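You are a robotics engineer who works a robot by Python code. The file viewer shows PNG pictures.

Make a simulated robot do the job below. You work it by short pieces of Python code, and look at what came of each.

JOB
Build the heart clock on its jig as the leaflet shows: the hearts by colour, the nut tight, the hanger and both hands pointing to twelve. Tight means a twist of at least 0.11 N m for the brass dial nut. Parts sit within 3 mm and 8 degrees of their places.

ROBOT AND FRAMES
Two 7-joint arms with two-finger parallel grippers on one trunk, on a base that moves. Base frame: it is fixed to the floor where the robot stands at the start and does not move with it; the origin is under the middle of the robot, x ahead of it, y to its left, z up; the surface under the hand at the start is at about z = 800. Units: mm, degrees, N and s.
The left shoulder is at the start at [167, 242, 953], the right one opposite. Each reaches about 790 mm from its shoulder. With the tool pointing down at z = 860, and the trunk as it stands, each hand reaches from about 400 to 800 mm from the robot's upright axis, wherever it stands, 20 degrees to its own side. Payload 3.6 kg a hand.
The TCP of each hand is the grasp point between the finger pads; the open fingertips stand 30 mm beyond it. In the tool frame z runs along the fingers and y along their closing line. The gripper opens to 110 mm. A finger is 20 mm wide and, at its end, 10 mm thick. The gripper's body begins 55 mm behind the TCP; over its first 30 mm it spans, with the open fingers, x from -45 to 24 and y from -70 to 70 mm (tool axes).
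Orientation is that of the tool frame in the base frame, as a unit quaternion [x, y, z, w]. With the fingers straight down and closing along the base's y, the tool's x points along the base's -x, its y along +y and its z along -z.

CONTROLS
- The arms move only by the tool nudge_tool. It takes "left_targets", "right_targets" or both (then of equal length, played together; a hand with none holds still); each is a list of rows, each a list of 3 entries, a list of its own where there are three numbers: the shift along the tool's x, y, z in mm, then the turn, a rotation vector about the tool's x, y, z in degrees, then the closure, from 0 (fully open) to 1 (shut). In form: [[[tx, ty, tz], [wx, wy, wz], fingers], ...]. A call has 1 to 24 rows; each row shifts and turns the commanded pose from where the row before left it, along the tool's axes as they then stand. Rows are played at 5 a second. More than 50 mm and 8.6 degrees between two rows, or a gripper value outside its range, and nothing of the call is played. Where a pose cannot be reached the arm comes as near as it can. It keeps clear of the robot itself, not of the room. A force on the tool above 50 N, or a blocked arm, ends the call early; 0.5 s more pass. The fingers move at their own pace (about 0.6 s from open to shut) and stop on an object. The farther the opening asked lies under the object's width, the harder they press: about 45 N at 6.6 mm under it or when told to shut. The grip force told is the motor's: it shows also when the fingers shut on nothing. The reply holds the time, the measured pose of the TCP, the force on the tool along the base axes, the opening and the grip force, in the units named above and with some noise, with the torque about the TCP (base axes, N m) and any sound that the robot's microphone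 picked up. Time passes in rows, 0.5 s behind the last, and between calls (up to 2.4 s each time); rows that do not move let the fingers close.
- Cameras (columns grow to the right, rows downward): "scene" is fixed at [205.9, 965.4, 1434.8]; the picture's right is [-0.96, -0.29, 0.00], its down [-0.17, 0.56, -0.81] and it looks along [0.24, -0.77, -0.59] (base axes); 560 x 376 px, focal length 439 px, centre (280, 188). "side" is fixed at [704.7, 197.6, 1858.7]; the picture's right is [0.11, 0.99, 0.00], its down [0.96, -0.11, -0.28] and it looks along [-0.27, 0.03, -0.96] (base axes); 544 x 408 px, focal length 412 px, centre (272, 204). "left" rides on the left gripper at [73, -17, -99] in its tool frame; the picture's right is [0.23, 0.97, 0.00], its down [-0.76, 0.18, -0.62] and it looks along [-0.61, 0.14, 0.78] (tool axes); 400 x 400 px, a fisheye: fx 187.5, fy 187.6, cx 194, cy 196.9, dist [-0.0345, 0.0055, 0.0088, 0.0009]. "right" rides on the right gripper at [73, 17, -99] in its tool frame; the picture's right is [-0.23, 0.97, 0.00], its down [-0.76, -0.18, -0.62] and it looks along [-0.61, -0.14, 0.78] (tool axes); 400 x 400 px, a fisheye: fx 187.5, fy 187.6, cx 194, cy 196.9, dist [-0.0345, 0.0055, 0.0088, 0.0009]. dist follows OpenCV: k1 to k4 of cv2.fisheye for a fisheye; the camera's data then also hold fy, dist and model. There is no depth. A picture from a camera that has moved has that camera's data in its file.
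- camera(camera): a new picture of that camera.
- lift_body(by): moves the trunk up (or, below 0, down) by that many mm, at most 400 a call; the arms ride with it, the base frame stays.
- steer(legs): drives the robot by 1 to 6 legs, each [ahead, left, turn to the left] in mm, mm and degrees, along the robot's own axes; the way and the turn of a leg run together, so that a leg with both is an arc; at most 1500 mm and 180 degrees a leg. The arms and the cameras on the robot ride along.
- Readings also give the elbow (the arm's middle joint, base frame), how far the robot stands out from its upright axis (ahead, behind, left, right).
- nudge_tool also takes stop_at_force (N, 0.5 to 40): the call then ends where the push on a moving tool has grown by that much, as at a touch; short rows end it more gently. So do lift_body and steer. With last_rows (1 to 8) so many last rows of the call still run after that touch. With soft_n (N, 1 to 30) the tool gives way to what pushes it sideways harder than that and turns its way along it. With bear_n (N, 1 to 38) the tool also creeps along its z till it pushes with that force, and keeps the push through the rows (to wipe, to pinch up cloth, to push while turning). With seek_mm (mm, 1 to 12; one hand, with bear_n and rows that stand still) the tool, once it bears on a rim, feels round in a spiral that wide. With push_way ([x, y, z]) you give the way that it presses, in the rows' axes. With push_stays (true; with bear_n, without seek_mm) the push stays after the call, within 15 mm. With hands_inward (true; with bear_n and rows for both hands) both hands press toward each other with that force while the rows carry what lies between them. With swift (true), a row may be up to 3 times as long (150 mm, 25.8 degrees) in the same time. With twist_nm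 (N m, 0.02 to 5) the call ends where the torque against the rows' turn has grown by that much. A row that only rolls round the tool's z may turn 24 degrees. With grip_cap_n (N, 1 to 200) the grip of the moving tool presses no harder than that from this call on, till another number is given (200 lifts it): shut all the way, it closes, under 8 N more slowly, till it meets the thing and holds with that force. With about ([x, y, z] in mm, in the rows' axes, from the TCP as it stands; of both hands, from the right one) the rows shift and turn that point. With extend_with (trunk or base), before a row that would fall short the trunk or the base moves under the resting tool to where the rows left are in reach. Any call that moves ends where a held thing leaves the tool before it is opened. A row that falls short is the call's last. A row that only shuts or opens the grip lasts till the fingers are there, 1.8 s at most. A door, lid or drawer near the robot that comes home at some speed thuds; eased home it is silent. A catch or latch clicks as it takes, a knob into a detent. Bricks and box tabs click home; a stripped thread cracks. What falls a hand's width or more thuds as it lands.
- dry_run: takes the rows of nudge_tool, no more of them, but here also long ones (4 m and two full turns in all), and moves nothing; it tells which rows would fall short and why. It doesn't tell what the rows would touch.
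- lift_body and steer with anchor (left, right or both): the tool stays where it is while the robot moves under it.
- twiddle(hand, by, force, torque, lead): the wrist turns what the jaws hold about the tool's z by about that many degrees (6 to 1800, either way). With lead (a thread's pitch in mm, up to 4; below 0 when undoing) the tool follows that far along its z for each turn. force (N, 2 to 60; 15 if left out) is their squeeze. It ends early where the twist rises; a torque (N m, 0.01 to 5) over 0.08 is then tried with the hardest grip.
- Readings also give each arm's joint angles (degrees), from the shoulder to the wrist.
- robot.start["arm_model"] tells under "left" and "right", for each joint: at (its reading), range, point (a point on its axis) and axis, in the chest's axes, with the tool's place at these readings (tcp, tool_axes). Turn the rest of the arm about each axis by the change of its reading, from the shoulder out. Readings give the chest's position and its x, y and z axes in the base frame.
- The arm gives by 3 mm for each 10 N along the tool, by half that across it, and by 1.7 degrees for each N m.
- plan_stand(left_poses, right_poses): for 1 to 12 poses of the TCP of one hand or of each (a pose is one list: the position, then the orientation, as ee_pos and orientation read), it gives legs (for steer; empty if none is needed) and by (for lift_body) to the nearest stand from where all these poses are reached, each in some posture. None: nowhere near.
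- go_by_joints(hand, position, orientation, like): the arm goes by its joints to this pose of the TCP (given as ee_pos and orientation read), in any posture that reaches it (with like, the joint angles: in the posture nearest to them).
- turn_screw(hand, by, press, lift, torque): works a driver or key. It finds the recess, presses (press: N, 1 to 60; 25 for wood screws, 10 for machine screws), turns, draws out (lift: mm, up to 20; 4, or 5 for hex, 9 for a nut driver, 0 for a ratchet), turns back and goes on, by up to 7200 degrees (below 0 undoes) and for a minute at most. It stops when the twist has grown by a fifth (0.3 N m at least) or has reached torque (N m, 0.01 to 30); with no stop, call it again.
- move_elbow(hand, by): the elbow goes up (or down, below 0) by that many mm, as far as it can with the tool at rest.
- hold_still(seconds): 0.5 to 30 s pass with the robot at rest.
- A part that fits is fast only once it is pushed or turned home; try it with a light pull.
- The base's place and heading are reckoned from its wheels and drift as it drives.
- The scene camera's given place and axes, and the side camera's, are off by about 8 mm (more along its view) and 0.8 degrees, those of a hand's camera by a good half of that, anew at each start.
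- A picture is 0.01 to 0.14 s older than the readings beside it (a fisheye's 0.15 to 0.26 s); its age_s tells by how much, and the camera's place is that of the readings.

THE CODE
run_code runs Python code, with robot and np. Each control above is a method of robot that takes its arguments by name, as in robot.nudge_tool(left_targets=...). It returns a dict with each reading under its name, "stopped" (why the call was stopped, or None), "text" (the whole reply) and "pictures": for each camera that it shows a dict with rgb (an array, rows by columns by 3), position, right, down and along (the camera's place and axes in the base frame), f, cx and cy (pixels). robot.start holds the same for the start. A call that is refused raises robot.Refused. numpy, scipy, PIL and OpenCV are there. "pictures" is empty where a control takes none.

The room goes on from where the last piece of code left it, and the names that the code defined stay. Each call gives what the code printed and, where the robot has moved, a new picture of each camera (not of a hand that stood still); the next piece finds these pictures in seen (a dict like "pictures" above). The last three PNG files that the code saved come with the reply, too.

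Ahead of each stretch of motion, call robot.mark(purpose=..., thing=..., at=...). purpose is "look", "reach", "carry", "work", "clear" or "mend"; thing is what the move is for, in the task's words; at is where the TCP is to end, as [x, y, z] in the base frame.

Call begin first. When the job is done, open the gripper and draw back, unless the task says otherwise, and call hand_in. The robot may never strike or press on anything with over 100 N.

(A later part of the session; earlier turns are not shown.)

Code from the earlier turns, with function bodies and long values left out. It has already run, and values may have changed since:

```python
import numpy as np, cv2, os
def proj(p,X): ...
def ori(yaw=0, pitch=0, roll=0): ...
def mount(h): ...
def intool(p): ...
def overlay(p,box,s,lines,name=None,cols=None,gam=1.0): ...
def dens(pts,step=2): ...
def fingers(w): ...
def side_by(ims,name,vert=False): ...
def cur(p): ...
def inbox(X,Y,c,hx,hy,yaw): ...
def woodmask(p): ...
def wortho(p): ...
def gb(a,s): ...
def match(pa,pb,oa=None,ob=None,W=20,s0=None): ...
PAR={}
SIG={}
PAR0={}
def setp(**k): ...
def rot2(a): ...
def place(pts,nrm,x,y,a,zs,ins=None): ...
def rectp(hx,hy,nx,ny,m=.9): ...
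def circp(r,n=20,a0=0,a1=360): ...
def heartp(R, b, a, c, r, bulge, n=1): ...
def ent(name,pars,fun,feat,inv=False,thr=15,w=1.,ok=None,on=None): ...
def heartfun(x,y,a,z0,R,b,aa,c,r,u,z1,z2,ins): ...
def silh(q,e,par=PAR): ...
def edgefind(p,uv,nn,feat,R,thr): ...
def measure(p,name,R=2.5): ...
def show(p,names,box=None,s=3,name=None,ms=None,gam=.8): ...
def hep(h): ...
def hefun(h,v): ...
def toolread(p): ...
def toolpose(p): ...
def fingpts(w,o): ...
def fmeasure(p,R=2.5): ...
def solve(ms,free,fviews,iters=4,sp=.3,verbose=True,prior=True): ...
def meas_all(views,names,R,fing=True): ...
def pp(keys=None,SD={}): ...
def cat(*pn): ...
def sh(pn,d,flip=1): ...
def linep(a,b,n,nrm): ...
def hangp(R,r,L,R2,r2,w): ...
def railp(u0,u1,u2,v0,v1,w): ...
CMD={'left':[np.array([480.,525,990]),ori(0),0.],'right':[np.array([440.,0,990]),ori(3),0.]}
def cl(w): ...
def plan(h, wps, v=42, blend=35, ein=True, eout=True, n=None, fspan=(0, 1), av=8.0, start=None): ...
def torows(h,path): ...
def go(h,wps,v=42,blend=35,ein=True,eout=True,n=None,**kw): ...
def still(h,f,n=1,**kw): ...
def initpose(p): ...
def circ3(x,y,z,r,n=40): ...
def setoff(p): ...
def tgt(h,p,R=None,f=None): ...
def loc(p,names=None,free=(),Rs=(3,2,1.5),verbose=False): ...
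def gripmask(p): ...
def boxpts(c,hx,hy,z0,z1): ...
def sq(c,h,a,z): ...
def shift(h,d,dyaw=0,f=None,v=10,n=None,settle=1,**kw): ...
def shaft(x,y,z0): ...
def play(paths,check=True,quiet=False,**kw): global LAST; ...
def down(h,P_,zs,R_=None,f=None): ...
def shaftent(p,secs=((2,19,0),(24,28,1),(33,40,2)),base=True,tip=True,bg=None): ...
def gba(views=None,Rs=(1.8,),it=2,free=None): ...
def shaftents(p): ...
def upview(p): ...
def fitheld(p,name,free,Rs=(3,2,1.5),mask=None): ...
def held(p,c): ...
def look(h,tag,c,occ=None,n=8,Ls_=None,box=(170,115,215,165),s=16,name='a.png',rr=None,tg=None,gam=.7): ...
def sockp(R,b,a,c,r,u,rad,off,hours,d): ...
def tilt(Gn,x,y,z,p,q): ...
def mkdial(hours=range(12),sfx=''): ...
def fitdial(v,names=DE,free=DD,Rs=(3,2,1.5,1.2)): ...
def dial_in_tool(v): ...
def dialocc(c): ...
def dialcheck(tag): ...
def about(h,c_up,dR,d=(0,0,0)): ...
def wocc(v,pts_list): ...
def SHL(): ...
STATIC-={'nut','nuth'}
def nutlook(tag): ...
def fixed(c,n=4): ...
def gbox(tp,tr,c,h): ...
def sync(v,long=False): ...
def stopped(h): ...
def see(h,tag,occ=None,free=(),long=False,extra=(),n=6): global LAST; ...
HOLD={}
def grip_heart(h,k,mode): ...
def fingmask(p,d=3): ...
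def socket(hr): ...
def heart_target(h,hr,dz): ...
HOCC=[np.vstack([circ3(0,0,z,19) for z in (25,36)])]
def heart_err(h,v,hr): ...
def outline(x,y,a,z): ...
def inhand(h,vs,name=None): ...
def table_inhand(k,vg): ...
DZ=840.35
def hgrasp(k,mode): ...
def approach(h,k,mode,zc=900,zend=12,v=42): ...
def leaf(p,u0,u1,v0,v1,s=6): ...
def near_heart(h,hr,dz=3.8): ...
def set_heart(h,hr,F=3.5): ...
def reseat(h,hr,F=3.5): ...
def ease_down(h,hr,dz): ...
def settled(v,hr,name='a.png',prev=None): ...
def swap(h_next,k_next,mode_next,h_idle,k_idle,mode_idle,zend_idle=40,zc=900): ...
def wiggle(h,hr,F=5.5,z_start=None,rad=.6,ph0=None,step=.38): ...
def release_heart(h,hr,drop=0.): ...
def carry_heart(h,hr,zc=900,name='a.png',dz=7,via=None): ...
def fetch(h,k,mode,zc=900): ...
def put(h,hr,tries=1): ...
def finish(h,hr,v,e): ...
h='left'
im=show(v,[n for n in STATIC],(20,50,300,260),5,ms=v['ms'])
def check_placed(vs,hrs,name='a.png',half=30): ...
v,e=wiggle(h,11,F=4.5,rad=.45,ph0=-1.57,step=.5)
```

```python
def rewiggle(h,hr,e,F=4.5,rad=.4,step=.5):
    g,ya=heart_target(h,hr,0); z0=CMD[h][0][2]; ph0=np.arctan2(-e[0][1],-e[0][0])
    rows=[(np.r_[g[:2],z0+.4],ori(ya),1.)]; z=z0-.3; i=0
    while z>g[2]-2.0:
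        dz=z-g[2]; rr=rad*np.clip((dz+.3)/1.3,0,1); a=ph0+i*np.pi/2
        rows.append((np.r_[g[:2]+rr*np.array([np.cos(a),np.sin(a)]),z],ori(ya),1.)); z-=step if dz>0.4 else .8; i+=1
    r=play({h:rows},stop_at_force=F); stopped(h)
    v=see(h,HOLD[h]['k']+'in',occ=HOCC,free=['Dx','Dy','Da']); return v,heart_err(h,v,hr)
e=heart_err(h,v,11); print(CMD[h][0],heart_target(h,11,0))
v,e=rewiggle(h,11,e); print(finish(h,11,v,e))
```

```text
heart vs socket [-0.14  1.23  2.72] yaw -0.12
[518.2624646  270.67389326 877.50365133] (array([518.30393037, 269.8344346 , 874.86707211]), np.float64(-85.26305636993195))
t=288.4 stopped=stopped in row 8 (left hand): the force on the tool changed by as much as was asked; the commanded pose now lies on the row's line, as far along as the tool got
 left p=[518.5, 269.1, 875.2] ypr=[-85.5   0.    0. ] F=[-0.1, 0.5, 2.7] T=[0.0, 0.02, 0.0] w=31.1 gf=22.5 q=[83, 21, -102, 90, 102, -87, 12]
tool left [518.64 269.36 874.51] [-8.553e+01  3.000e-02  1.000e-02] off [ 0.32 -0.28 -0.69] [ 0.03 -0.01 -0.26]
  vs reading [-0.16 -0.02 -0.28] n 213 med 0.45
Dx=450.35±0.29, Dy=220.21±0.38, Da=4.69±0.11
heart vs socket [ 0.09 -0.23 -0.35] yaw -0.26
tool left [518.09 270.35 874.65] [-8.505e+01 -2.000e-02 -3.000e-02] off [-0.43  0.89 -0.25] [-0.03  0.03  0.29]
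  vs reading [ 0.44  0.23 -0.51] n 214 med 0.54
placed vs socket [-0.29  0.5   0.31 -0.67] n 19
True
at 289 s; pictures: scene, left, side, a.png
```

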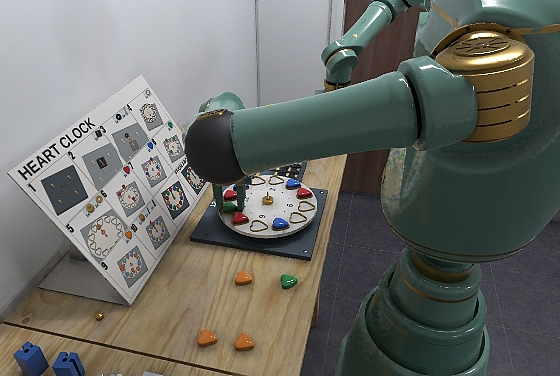

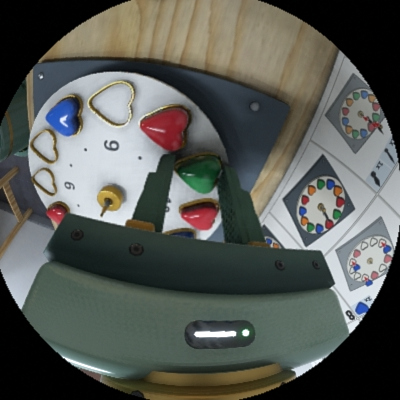

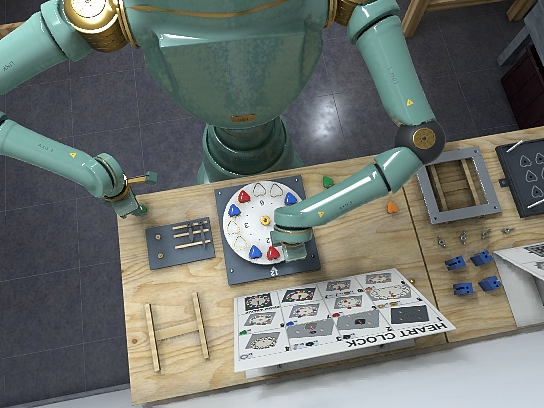

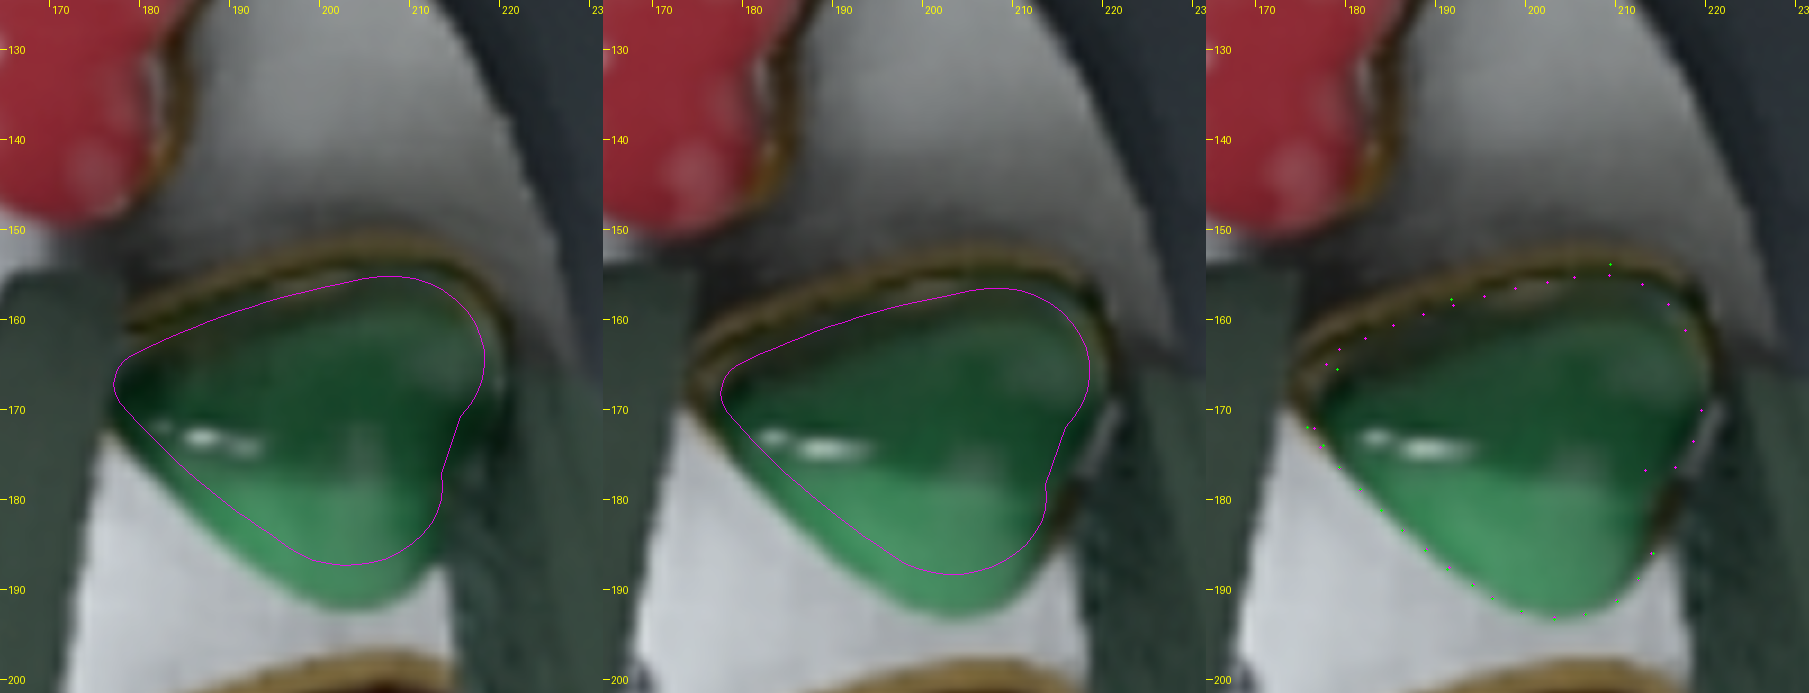

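```python
swap('right','g3','axis','left','g2','axis')
h='right'; PAR['Dy']=219.3; PAR['Dx']=449.7
v=grip_heart(h,'g3','axis')
v=carry_heart(h,2,zc=897,dz=6.5)
```

```text
t=291.9 stopped=None
 right p=[369.5, -111.3, 846.9] ypr=[-69.4   0.3   0.1] F=[-0.5, 0.2, -0.1] T=[-0.05, -0.02, 0.01] w=40.7 gf=0.0 q=[80, 69, -115, 126, -141, 74, -65]
 left p=[348.3, 398.6, 875.5] ypr=[-66.5   0.    0.3] F=[-0.5, -0.1, 0.6] T=[-0.05, 0.01, -0.05] w=41.2 gf=0.1 q=[81, 53, -113, 135, 83, -87, 48]
tool left [348.19 399.14 875.31] [-6.656e+01 -1.000e-02  2.800e-01] off [-1.09 -1.14  0.68] [ 0.1  -0.26 -0.01]
  vs reading [-0.74 -0.36 -0.44] n 118 med 0.61
g2x=351.88±0.25, g2y=400.79±0.26, g2a=22.92±1.41
tool right [ 369.11 -111.52  847.89] [-69.39   0.34   0.08] off [ 2.79 -0.91  1.27] [ 0.34  0.05 -0.36]
  vs reading [ 0.42 -0.    0.47] n 124 med 0.4
g3x=369.16±0.32, g3y=-109.35±0.27, g3a=19.81±1.56
t=293.7 stopped=None
 right p=[368.8, -110.7, 835.7] ypr=[-70.2   0.4  -0. ] F=[0.1, -0.4, 0.2] T=[-0.01, -0.01, 0.01] w=31.0 gf=22.3 q=[78, 68, -115, 125, -142, 72, -64]
tool right [ 369.23 -111.17  836.01] [-7.02e+01  3.80e-01 -4.00e-02] off [ 2.08 -1.09  1.39] [ 0.34  0.16 -0.01]
  vs reading [0.75 0.38 0.29] n 94 med 0.48
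from table pose [ -1.49   0.56 -36.6 ] 90.0
Kx=-1.41±0.12, Ky=2.21±0.04, Ka=90.05±0.48
t=296.5 stopped=None
 right p=[498.6, 147.8, 885.1] ypr=[-85.4   0.5   0.2] F=[-0.1, 0.3, -0.2] T=[0.01, 0.01, -0.01] w=31.0 gf=22.8 q=[82, 19, -101, 94, -131, 90, -43]
tool right [497.99 147.69 885.95] [-85.32   0.34   0.17] off [1.68 0.66 2.51] [ 0.35 -0.14  0.05]
  vs reading [ 0.34 -0.47  0.55] n 215 med 0.51
Dx=449.74±0.17, Dy=219.32±0.26, Da=4.90±0.13
Kx=-1.46±0.10, Ky=2.21±0.04, Ka=89.98±0.46
heart vs socket [1.46 0.73 9.03] yaw -0.24
at 297 s; pictures: scene, right, left, side, a.png
```

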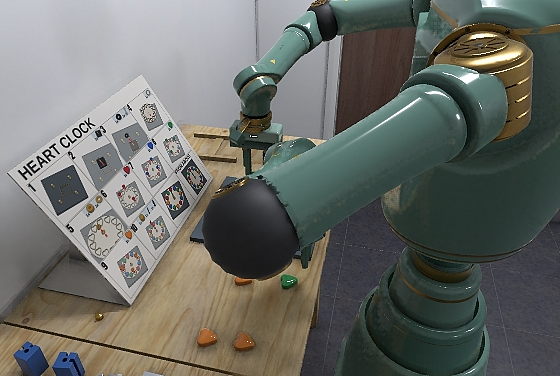

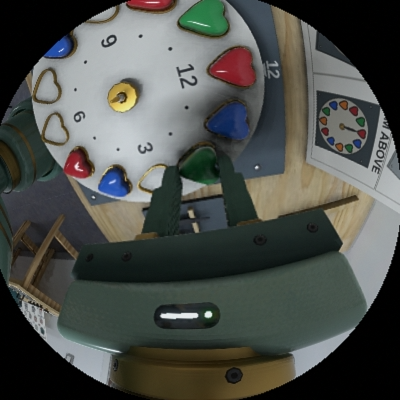

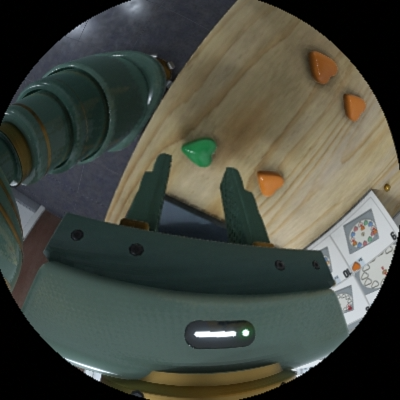

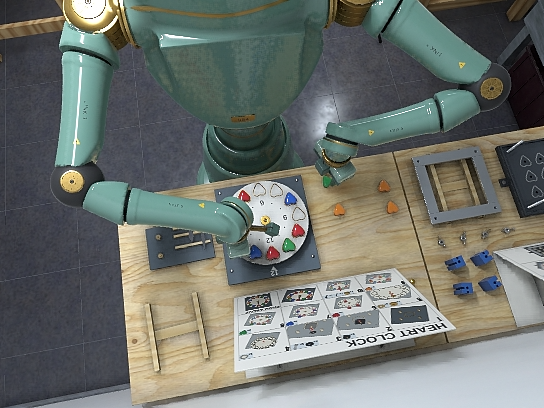

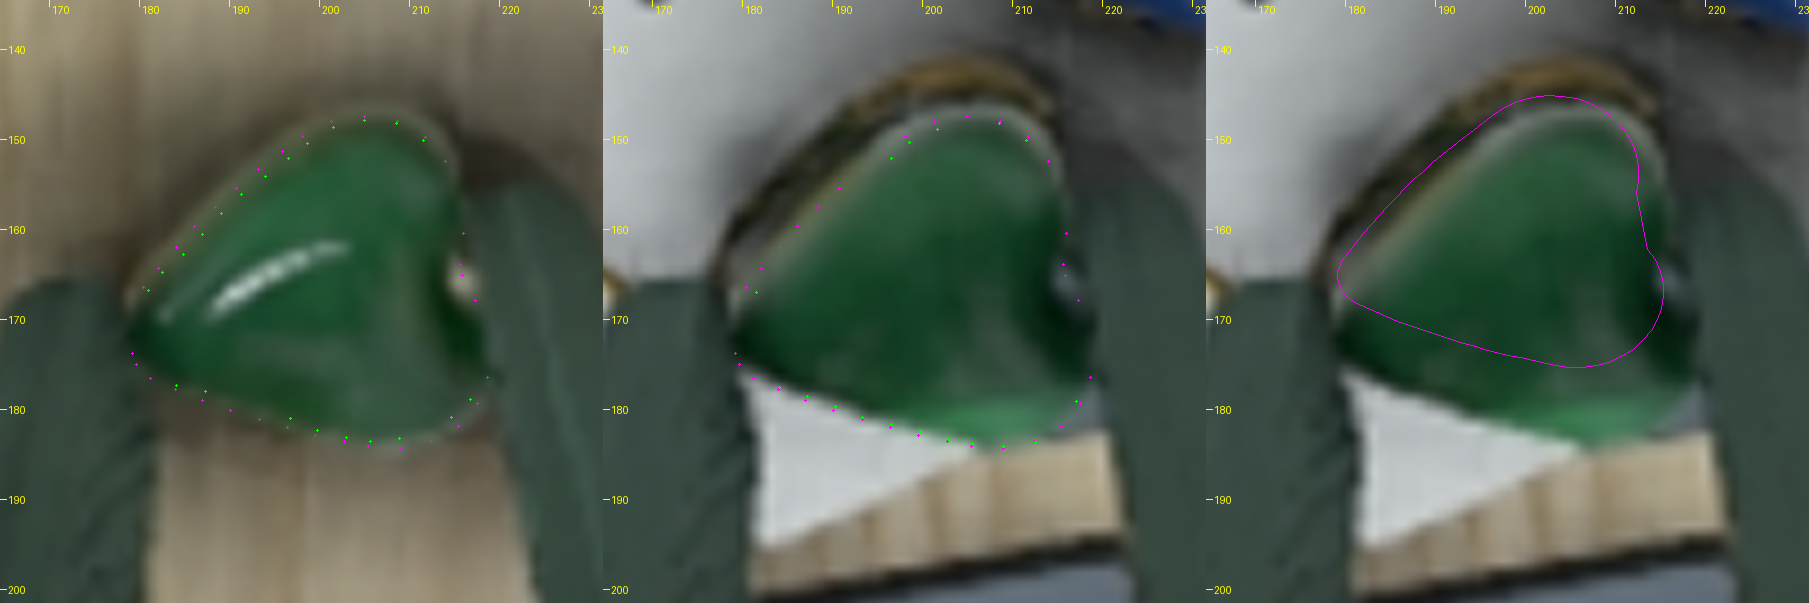

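```python
off=toolpose(v)[0]-CMD[h][0]; print(off); CMD[h][0]=CMD[h][0]+off*[.8,.3,.6]
robot.mark(purpose='carry',thing='green heart',at=list(heart_target(h,2,0)[0]))
v,e=wiggle(h,2,F=4.5,rad=.4,ph0=3.14,step=.55); print(finish(h,2,v,e))
```

```text
[1.57912328 0.62187636 2.35853672]
t=299.6 stopped=stopped in row 11 (right hand): the force on the tool changed by as much as was asked; the commanded pose now lies on the row's line, as far along as the tool got
 right p=[494.5, 146.4, 876.5] ypr=[-85.4  -0.1   0.2] F=[2.7, 0.7, 1.2] T=[0.02, -0.05, 0.0] w=31.0 gf=22.5 q=[82, 18, -101, 94, -132, 90, -42]
tool right [495.46 146.02 876.26] [-85.32  -0.17   0.33] off [-1.2  -1.15 -0.08] [-0.14 -0.35 -0.23]
  vs reading [ 1.06  0.12 -0.11] n 189 med 0.49
Dx=449.46±0.18, Dy=219.17±0.27, Da=4.77±0.16
heart vs socket [-0.51 -0.99 -0.67] yaw -0.1
tool right [495.32 145.85 876.26] [-8.53e+01 -1.20e-01  4.00e-02] off [-0.65 -0.67 -0.31] [-0.08  0.03 -0.14]
  vs reading [ 0.29  0.21 -0.55] n 184 med 0.5
placed vs socket [-1.83  1.08  0.4  -1.1 ] n 23
True
at 300 s; pictures: scene, right, side, a.png
```

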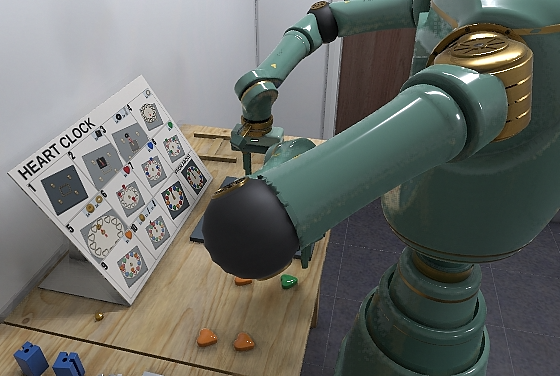

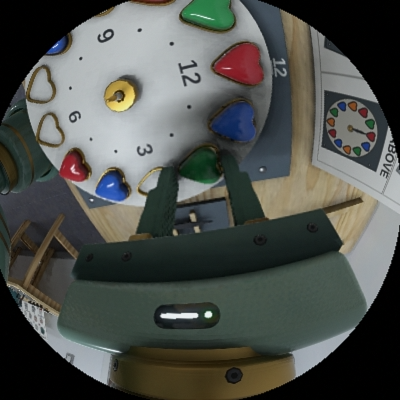

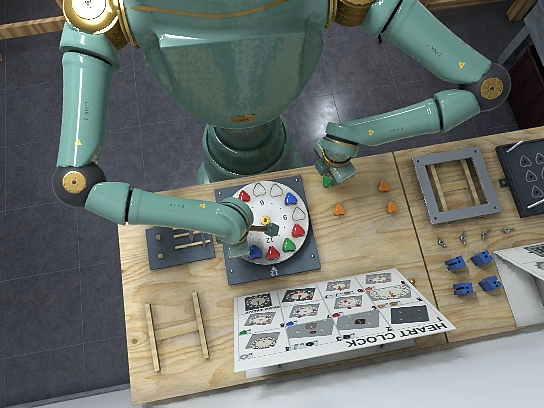

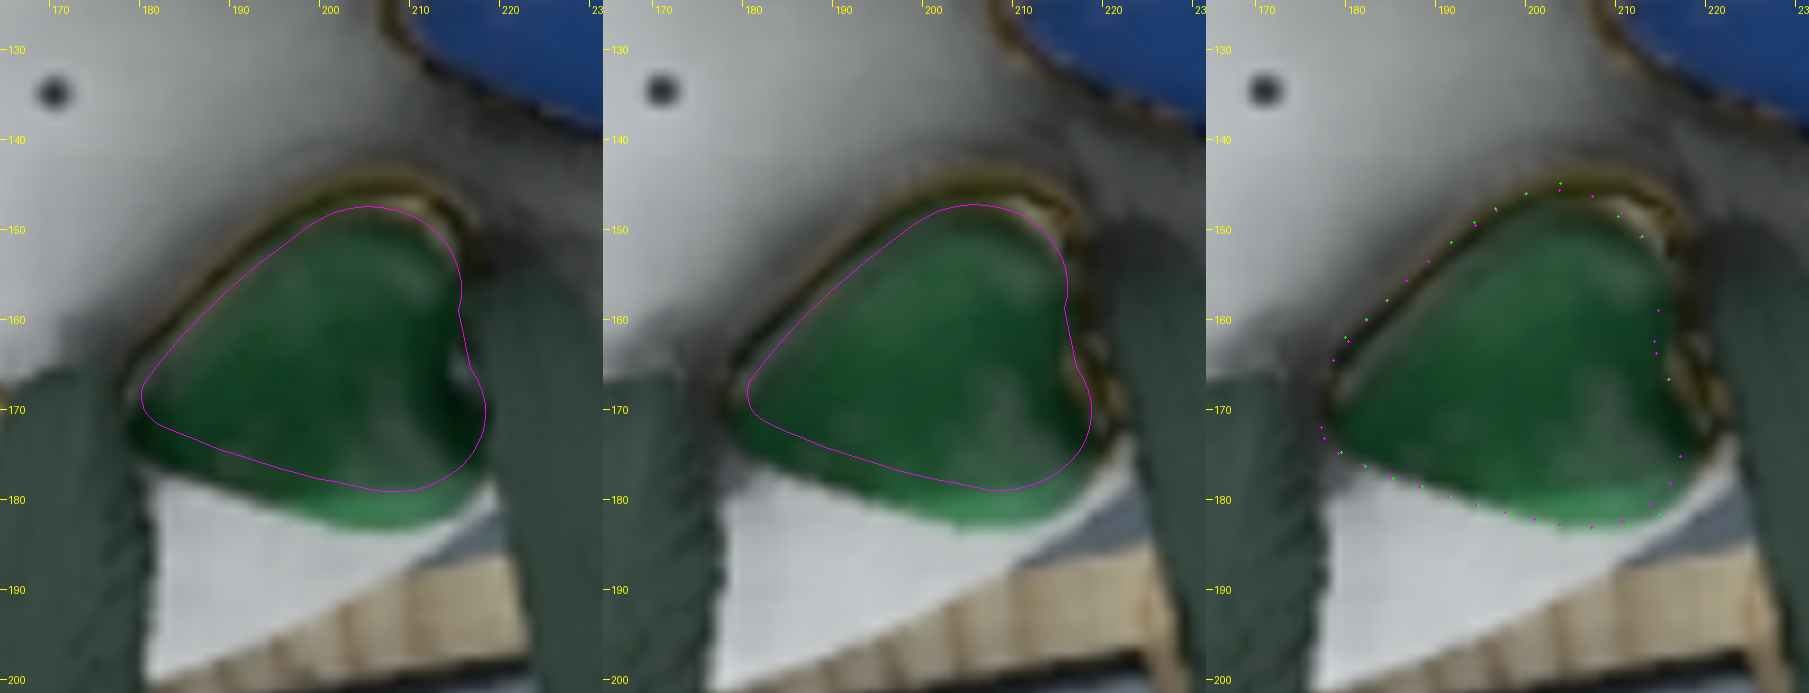

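```python
g,ya=hgrasp('g2','axis'); robot.mark(purpose='reach',thing='green heart',at=list(g))
p0,R_,f0=CMD['right']
pi=plan('right',[((p0[0],p0[1],p0[2]+12),R_,f0),((p0[0],p0[1],906),R_,cl(34)),((431,-65,905),ori(4.7),cl(22))],v=42,blend=[0,11])
pn=plan('left',[(g+[0,0,12],ori(ya),cl(41))],v=14)
pn=[tuple(CMD['left'])]*max(0,len(pi)-len(pn))+pn
r=play({'left':pn,'right':pi}); assert not r['stopped']
vpark=see('right','park',long=True)
h='left'; PAR['Dy']=219.9; PAR['Dx']=450.1
see(h,'g2hover',free=['g2x','g2y','g2a'])
v=grip_heart(h,'g2','axis')
v=carry_heart(h,7,zc=897,dz=6.5)
```

```text
t=303.4 stopped=None
 left p=[346.2, 399.4, 847.4] ypr=[-67.    0.1   0.2] F=[0.6, 0.1, 0.0] T=[-0.01, 0.0, 0.03] w=41.2 gf=0.0 q=[77, 52, -114, 131, 78, -84, 46]
 right p=[431.3, -65.0, 905.2] ypr=[ 4.7 -0.2 -0. ] F=[0.0, 0.0, -0.6] T=[0.02, 0.01, -0.02] w=22.0 gf=0.1 q=[101, 56, -124, 122, -126, 75, -136]
tool right [432.76 -64.06 905.23] [ 4.48 -0.25  0.11] off [1.76 0.94 0.23] [ 0.13 -0.24 -0.22]
  vs reading [ 1.61  1.02 -0.1 ] n 233 med 0.85
tool left [347.59 399.21 849.27] [-67.12   0.08   0.27] off [-2.32 -0.75  2.64] [ 0.18 -0.22 -0.03]
  vs reading [ 0.85 -0.41  1.34] n 97 med 0.66
g2x=352.14±0.26, g2y=401.03±0.26, g2a=23.14±1.47
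t=305.3 stopped=None
 left p=[348.9, 401.5, 835.4] ypr=[-67.2   0.    0.3] F=[0.4, -0.8, 1.3] T=[0.0, -0.06, 0.0] w=30.8 gf=21.9 q=[75, 51, -114, 129, 76, -83, 44]
tool left [349.41 400.07 835.45] [-6.72e+01  2.00e-02  1.50e-01] off [-0.78 -0.12  0.82] [ 0.08 -0.13 -0.33]
  vs reading [ 0.44 -1.17 -0.35] n 68 med 0.61
from table pose [  0.19   2.79 -36.03] 90.3
Kx=0.10±0.11, Ky=2.20±0.04, Ka=89.99±0.48
t=307.3 stopped=None
 left p=[370.3, 253.6, 881.5] ypr=[-85.2   0.   -0.2] F=[-0.6, 1.1, -1.4] T=[0.03, -0.03, 0.02] w=30.8 gf=22.3 q=[82, 23, -108, 120, 93, -92, 45]
tool left [370.9  253.58 883.8 ] [-8.523e+01 -3.000e-02  3.000e-02] off [ 0.96 -2.85  0.93] [-0.02 -0.03 -0.01]
  vs reading [ 0.45 -0.43  1.8 ] n 114 med 0.54
Dx=448.89±0.27, Dy=219.75±0.26, Da=4.97±0.16
Kx=0.08±0.10, Ky=2.20±0.04, Ka=90.08±0.46
heart vs socket [ 2.3  -2.43  7.43] yaw -0.12
at 307 s; pictures: scene, right, left, side, a.png
```

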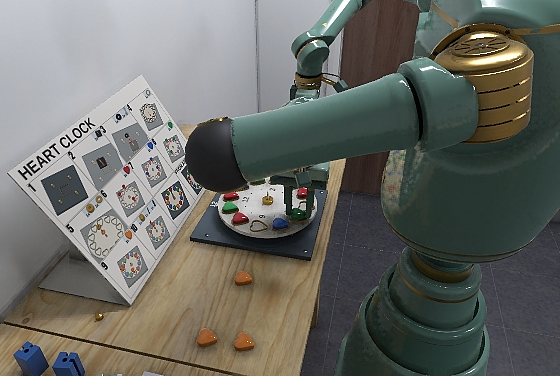

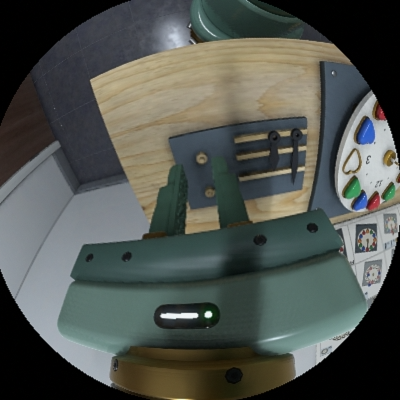

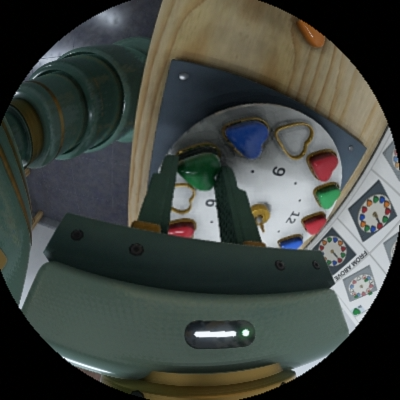

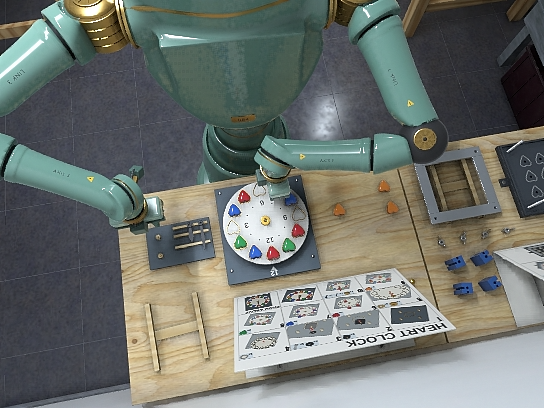

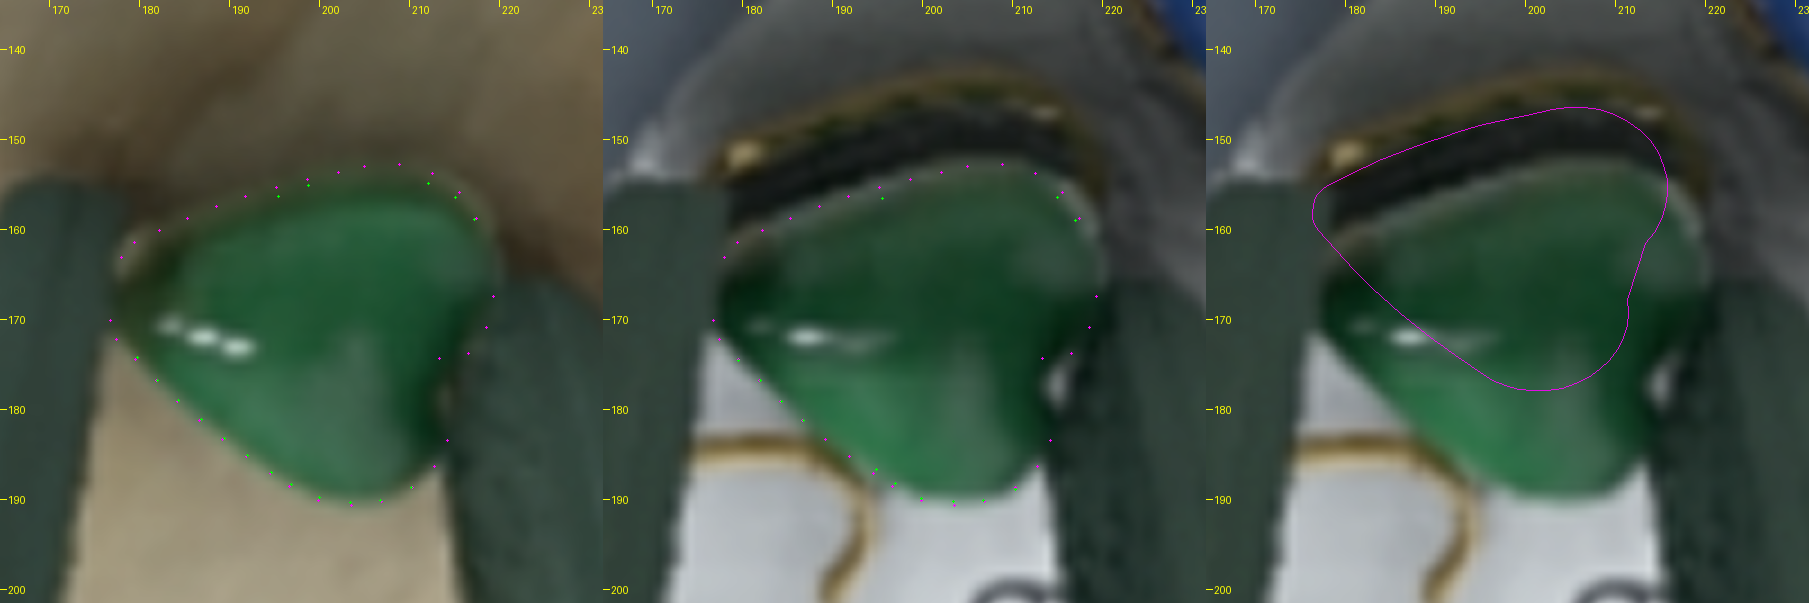

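```python
v,e=near_heart(h,7,dz=4.0)
overlay(cur(v),(165,125,232,202),9,[outline(*socket(7),PAR['Da'],DZ+1.9)],'a.png',gam=.8)
print(CMD[h][0],heart_target(h,7,0))
```

```text
t=307.8 stopped=None
 left p=[368.4, 255.0, 880.3] ypr=[-85.2   0.1   0.1] F=[0.4, 0.8, 0.1] T=[0.02, 0.02, 0.01] w=30.8 gf=22.4 q=[82, 23, -109, 121, 93, -92, 45]
tool left [369.16 254.63 880.39] [-8.517e+01  9.000e-02  4.000e-02] off [ 0.55 -1.36  0.01] [ 0.09 -0.03 -0.06]
  vs reading [ 0.86 -0.29 -0.11] n 127 med 0.6
Dx=449.54±0.26, Dy=219.83±0.25, Da=4.68±0.16
heart vs socket [-0.26 -1.78  4.02] yaw 0.22
[368.74651679 255.66230319 880.37514006] (array([369.43901916, 256.47575126, 876.37145129]), np.float64(-85.39905600362205))
at 308 s; pictures: scene, side, a.png
```

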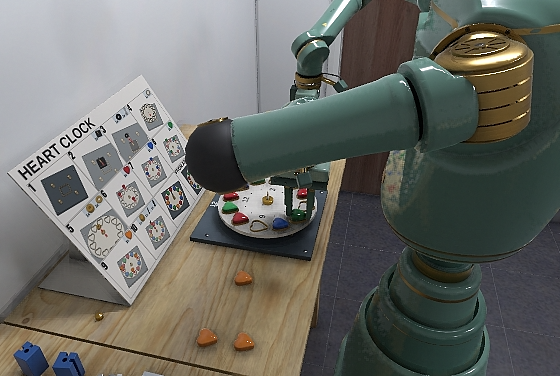

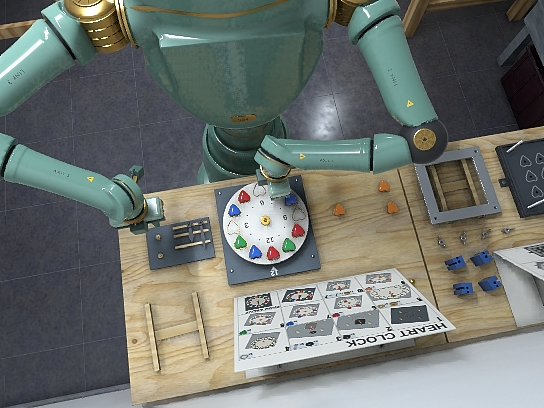

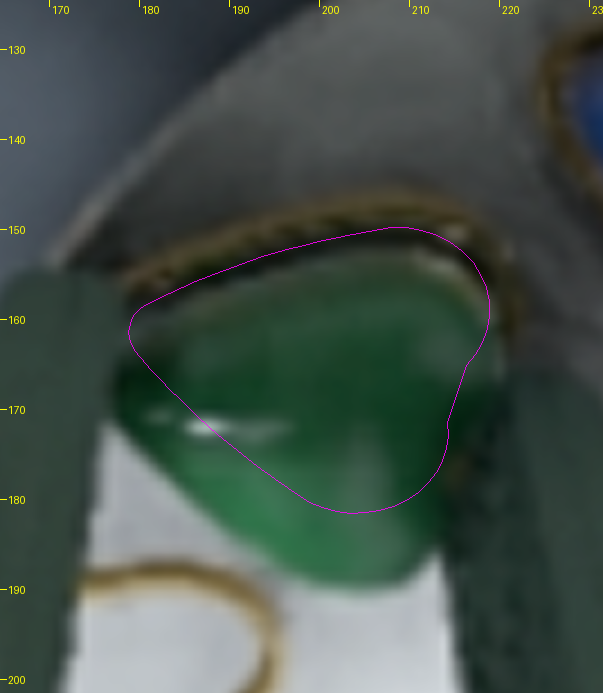

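```python
off=toolpose(v)[0]-CMD[h][0]; print(off); CMD[h][0]=CMD[h][0]+off*[.4,.4,.0]
robot.mark(purpose='carry',thing='green heart',at=list(heart_target(h,7,0)[0]))
def settle_in(h,hr,F=4.5,rad=.4,step=.55,ph0=0.):
    g,ya=heart_target(h,hr,0); z0=CMD[h][0][2]
    rows=[(np.r_[g[:2],max(z0-.2,g[2]+3.8)],ori(ya),1.),(np.r_[g[:2],g[2]+3.3],ori(ya),1.)]; z=g[2]+2.6; i=0
    while z>g[2]-2.0:
        dz=z-g[2]; rr=rad*np.clip((dz-.2)/1.0,0,1); a=ph0+i*np.pi/2
        rows.append((np.r_[g[:2]+rr*np.array([np.cos(a),np.sin(a)]),z],ori(ya),1.)); z-=step if dz>0.4 else .8; i+=1
    r=play({h:rows},stop_at_force=F); stopped(h)
    v=see(h,HOLD[h]['k']+'in',occ=HOCC,free=['Dx','Dy','Da']); return v,heart_err(h,v,hr)
v,e=settle_in(h,7,ph0=1.57); print(finish(h,7,v,e))
```

```text
[ 0.41710314 -1.03077584  0.01103379]
t=310.1 stopped=stopped in row 9 (left hand): the force on the tool changed by as much as was asked; the commanded pose now lies on the row's line, as far along as the tool got
 left p=[367.9, 256.8, 877.0] ypr=[-85.1  -0.2   0.2] F=[2.5, -2.0, 1.5] T=[-0.04, -0.04, -0.01] w=30.8 gf=21.7 q=[82, 23, -109, 120, 92, -91, 44]
tool left [369.42 256.14 876.24] [-85.19  -0.15   0.11] off [-0.02 -0.42 -0.53] [-0.14 -0.12  0.21]
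  vs reading [ 0.16 -0.44 -0.57] n 132 med 0.52
Dx=450.09±0.25, Dy=219.66±0.23, Da=4.75±0.16
heart vs socket [-0.44 -0.14 -0.12] yaw 0.14
tool left [368.55 255.59 876.71] [-8.517e+01 -8.000e-02  1.700e-01] off [-0.88 -0.73  0.09] [-0.03 -0.14  0.16]
  vs reading [ 0.13 -0.54 -0.33] n 138 med 0.51
placed vs socket [-0.64  0.49  0.26  0.49] n 18
True
at 311 s; pictures: scene, left, side, a.png
```

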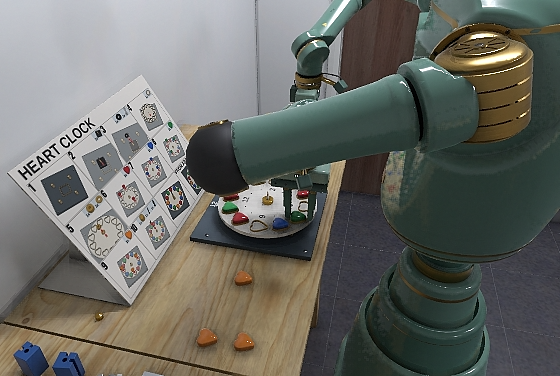

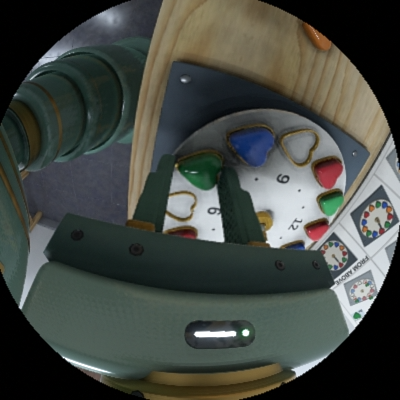

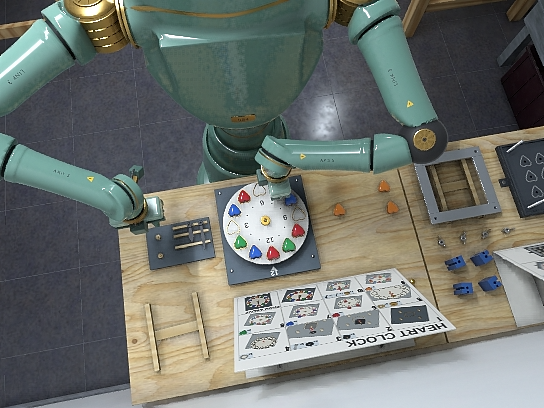

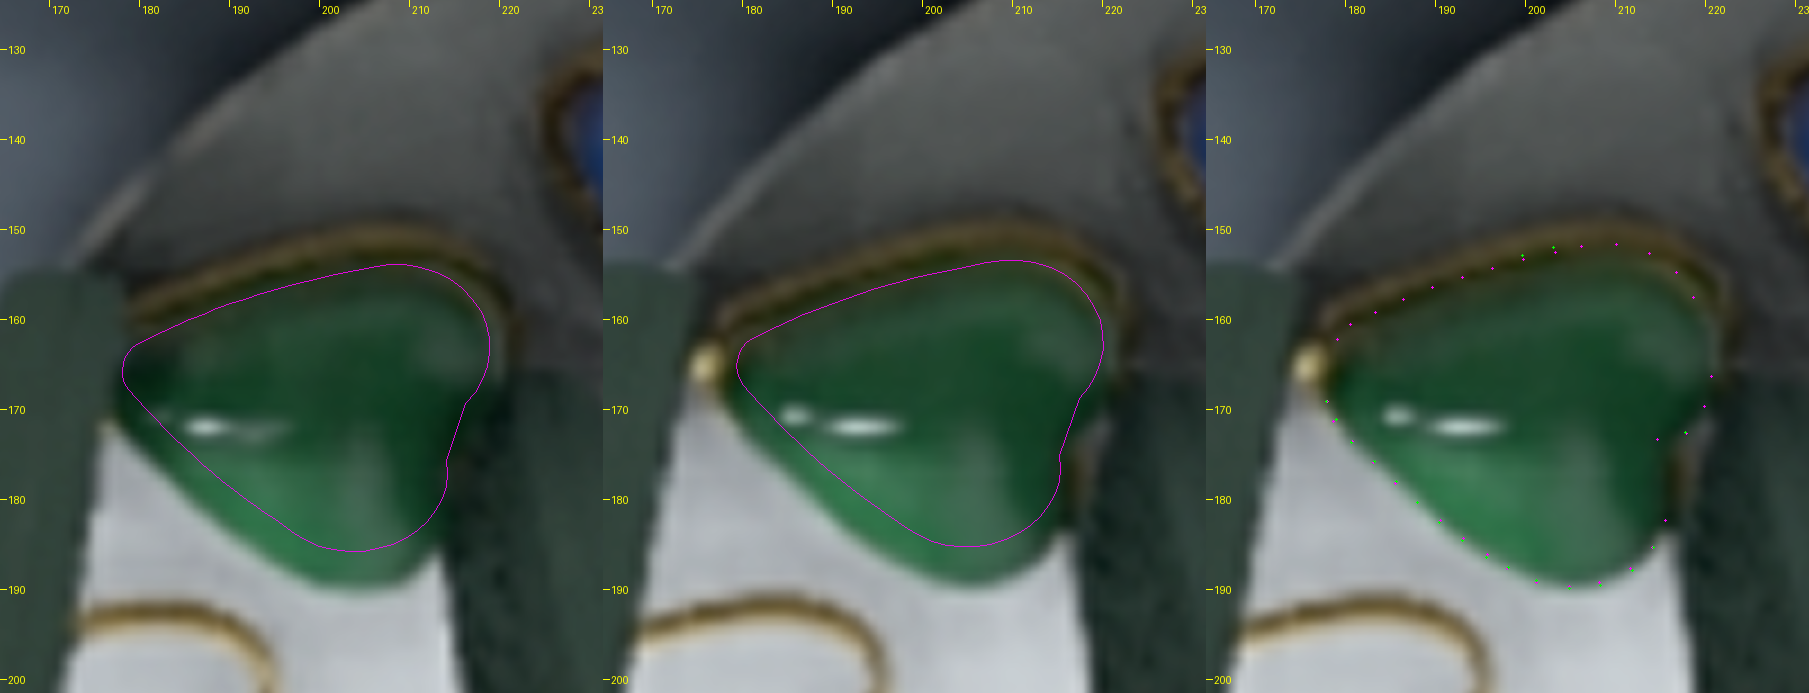

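```python
print([(k,round(PAR0[k],2),SIG[k]) for k in ('Dx','Dy','Da')])
setp(Dx=(449.9,.5),Dy=(219.7,.5),Da=(4.72,.15))
fetch('left','o3','axis')
v=grip_heart(h,'o3','axis')
v=carry_heart(h,6,zc=897,dz=6.)
```

```text
[('Dx', 450.55, 3), ('Dy', 219.1, 3), ('Da', 4.47, 3)]
t=314.3 stopped=None
 left p=[381.6, 552.4, 847.4] ypr=[-95.1   0.    0. ] F=[0.5, -0.5, 0.1] T=[0.0, -0.01, 0.0] w=39.8 gf=0.0 q=[78, 76, -109, 121, 84, -72, -23]
tool left [381.62 552.97 847.75] [-9.512e+01  6.000e-02 -3.000e-02] off [-0.99  0.86  1.13] [ 0.06  0.02 -0.25]
  vs reading [ 0.19  0.54 -0.11] n 61 med 0.49
o3x=384.61±0.30, o3y=551.01±0.29, o3a=-1.50±1.55
t=316.2 stopped=None
 left p=[381.7, 551.4, 835.9] ypr=[-91.6   0.1  -0.1] F=[-0.7, -0.9, 2.1] T=[-0.03, 0.03, -0.03] w=31.2 gf=21.6 q=[76, 74, -110, 119, 82, -70, -19]
tool left [382.7  550.86 836.3 ] [-9.162e+01  4.000e-02 -6.000e-02] off [ 0.22 -0.21  1.67] [ 0.05  0.06 -0.12]
  vs reading [ 0.4  -0.61  0.24] n 38 med 0.42
from table pose [ -0.18   1.94 -36.87] 90.1
Kx=-0.22±0.11, Ky=2.20±0.04, Ka=89.89±0.48
t=319.2 stopped=None
 left p=[362.7, 213.2, 882.8] ypr=[-85.2  -0.1  -0.1] F=[-0.2, -0.3, 0.8] T=[-0.03, -0.01, 0.01] w=31.2 gf=22.0 q=[82, 14, -108, 116, 95, -93, 49]
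tool left [362.09 212.57 883.51] [-8.521e+01 -4.000e-02 -6.000e-02] off [0.22 0.36 0.29] [-0.04  0.06 -0.04]
  vs reading [-0.98 -0.53  0.69] n 144 med 0.55
Dx=449.70±0.22, Dy=219.75±0.16, Da=4.79±0.12
Kx=-0.19±0.10, Ky=2.20±0.04, Ka=89.86±0.46
heart vs socket [0.38 0.36 6.29] yaw -0.14
at 319 s; pictures: scene, left, side, a.png
```

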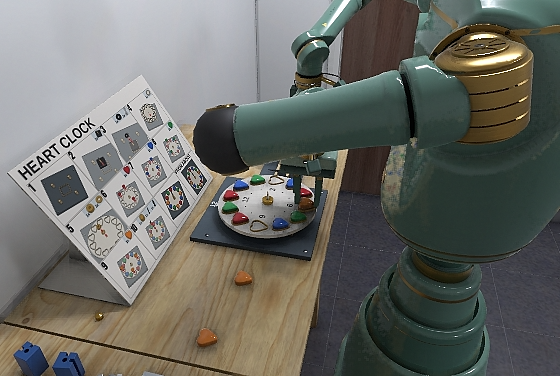

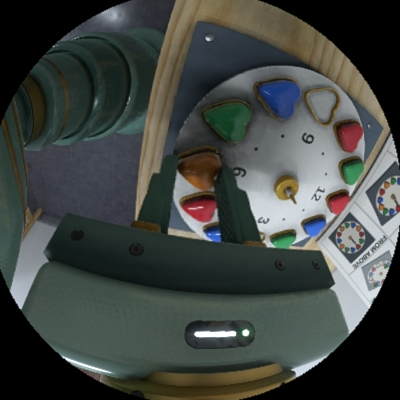

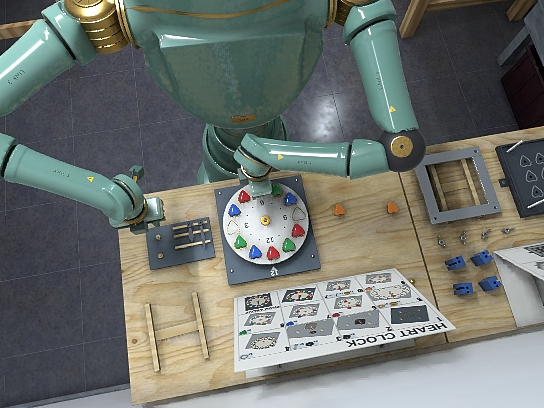

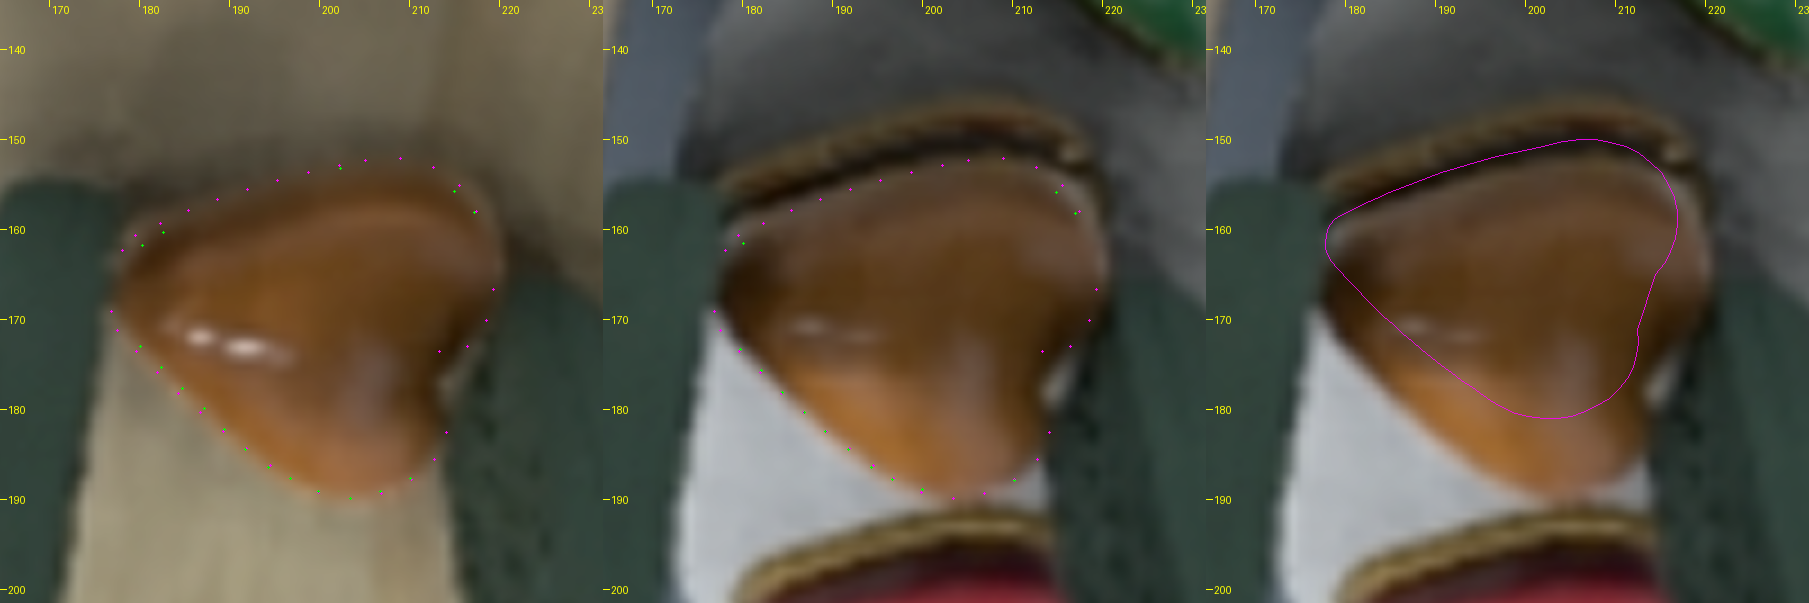

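```python
robot.mark(purpose='carry',thing='orange heart',at=list(heart_target(h,6,0)[0]))
v,e=settle_in(h,6,F=4.,rad=.35,ph0=-2.3); print(finish(h,6,v,e))
```

```text
t=321.2 stopped=stopped in row 8 (left hand): the force on the tool changed by as much as was asked; the commanded pose now lies on the row's line, as far along as the tool got
 left p=[361.3, 213.3, 879.3] ypr=[-85.2  -0.1  -0.1] F=[-1.3, -0.6, 1.5] T=[0.02, 0.01, 0.01] w=31.2 gf=21.6 q=[82, 14, -108, 116, 95, -92, 49]
tool left [362.33 212.93 879.06] [-8.521e+01 -7.000e-02 -1.200e-01] off [0.43 0.49 0.34] [-0.08  0.11 -0.14]
  vs reading [ 0.62 -0.14 -0.07] n 135 med 0.5
Dx=449.68±0.23, Dy=219.66±0.16, Da=4.77±0.12
heart vs socket [0.61 0.74 1.84] yaw -0.12
tool left [362.58 213.35 877.82] [-8.519e+01 -3.000e-02 -1.200e-01] off [ 0.43  0.63 -0.19] [-0.02  0.09 -0.08]
  vs reading [0.01 0.2  0.12] n 139 med 0.54
placed vs socket [ 0.56 -0.18 -0.24  1.69] n 20
True
at 322 s; pictures: scene, left, side, a.png
```

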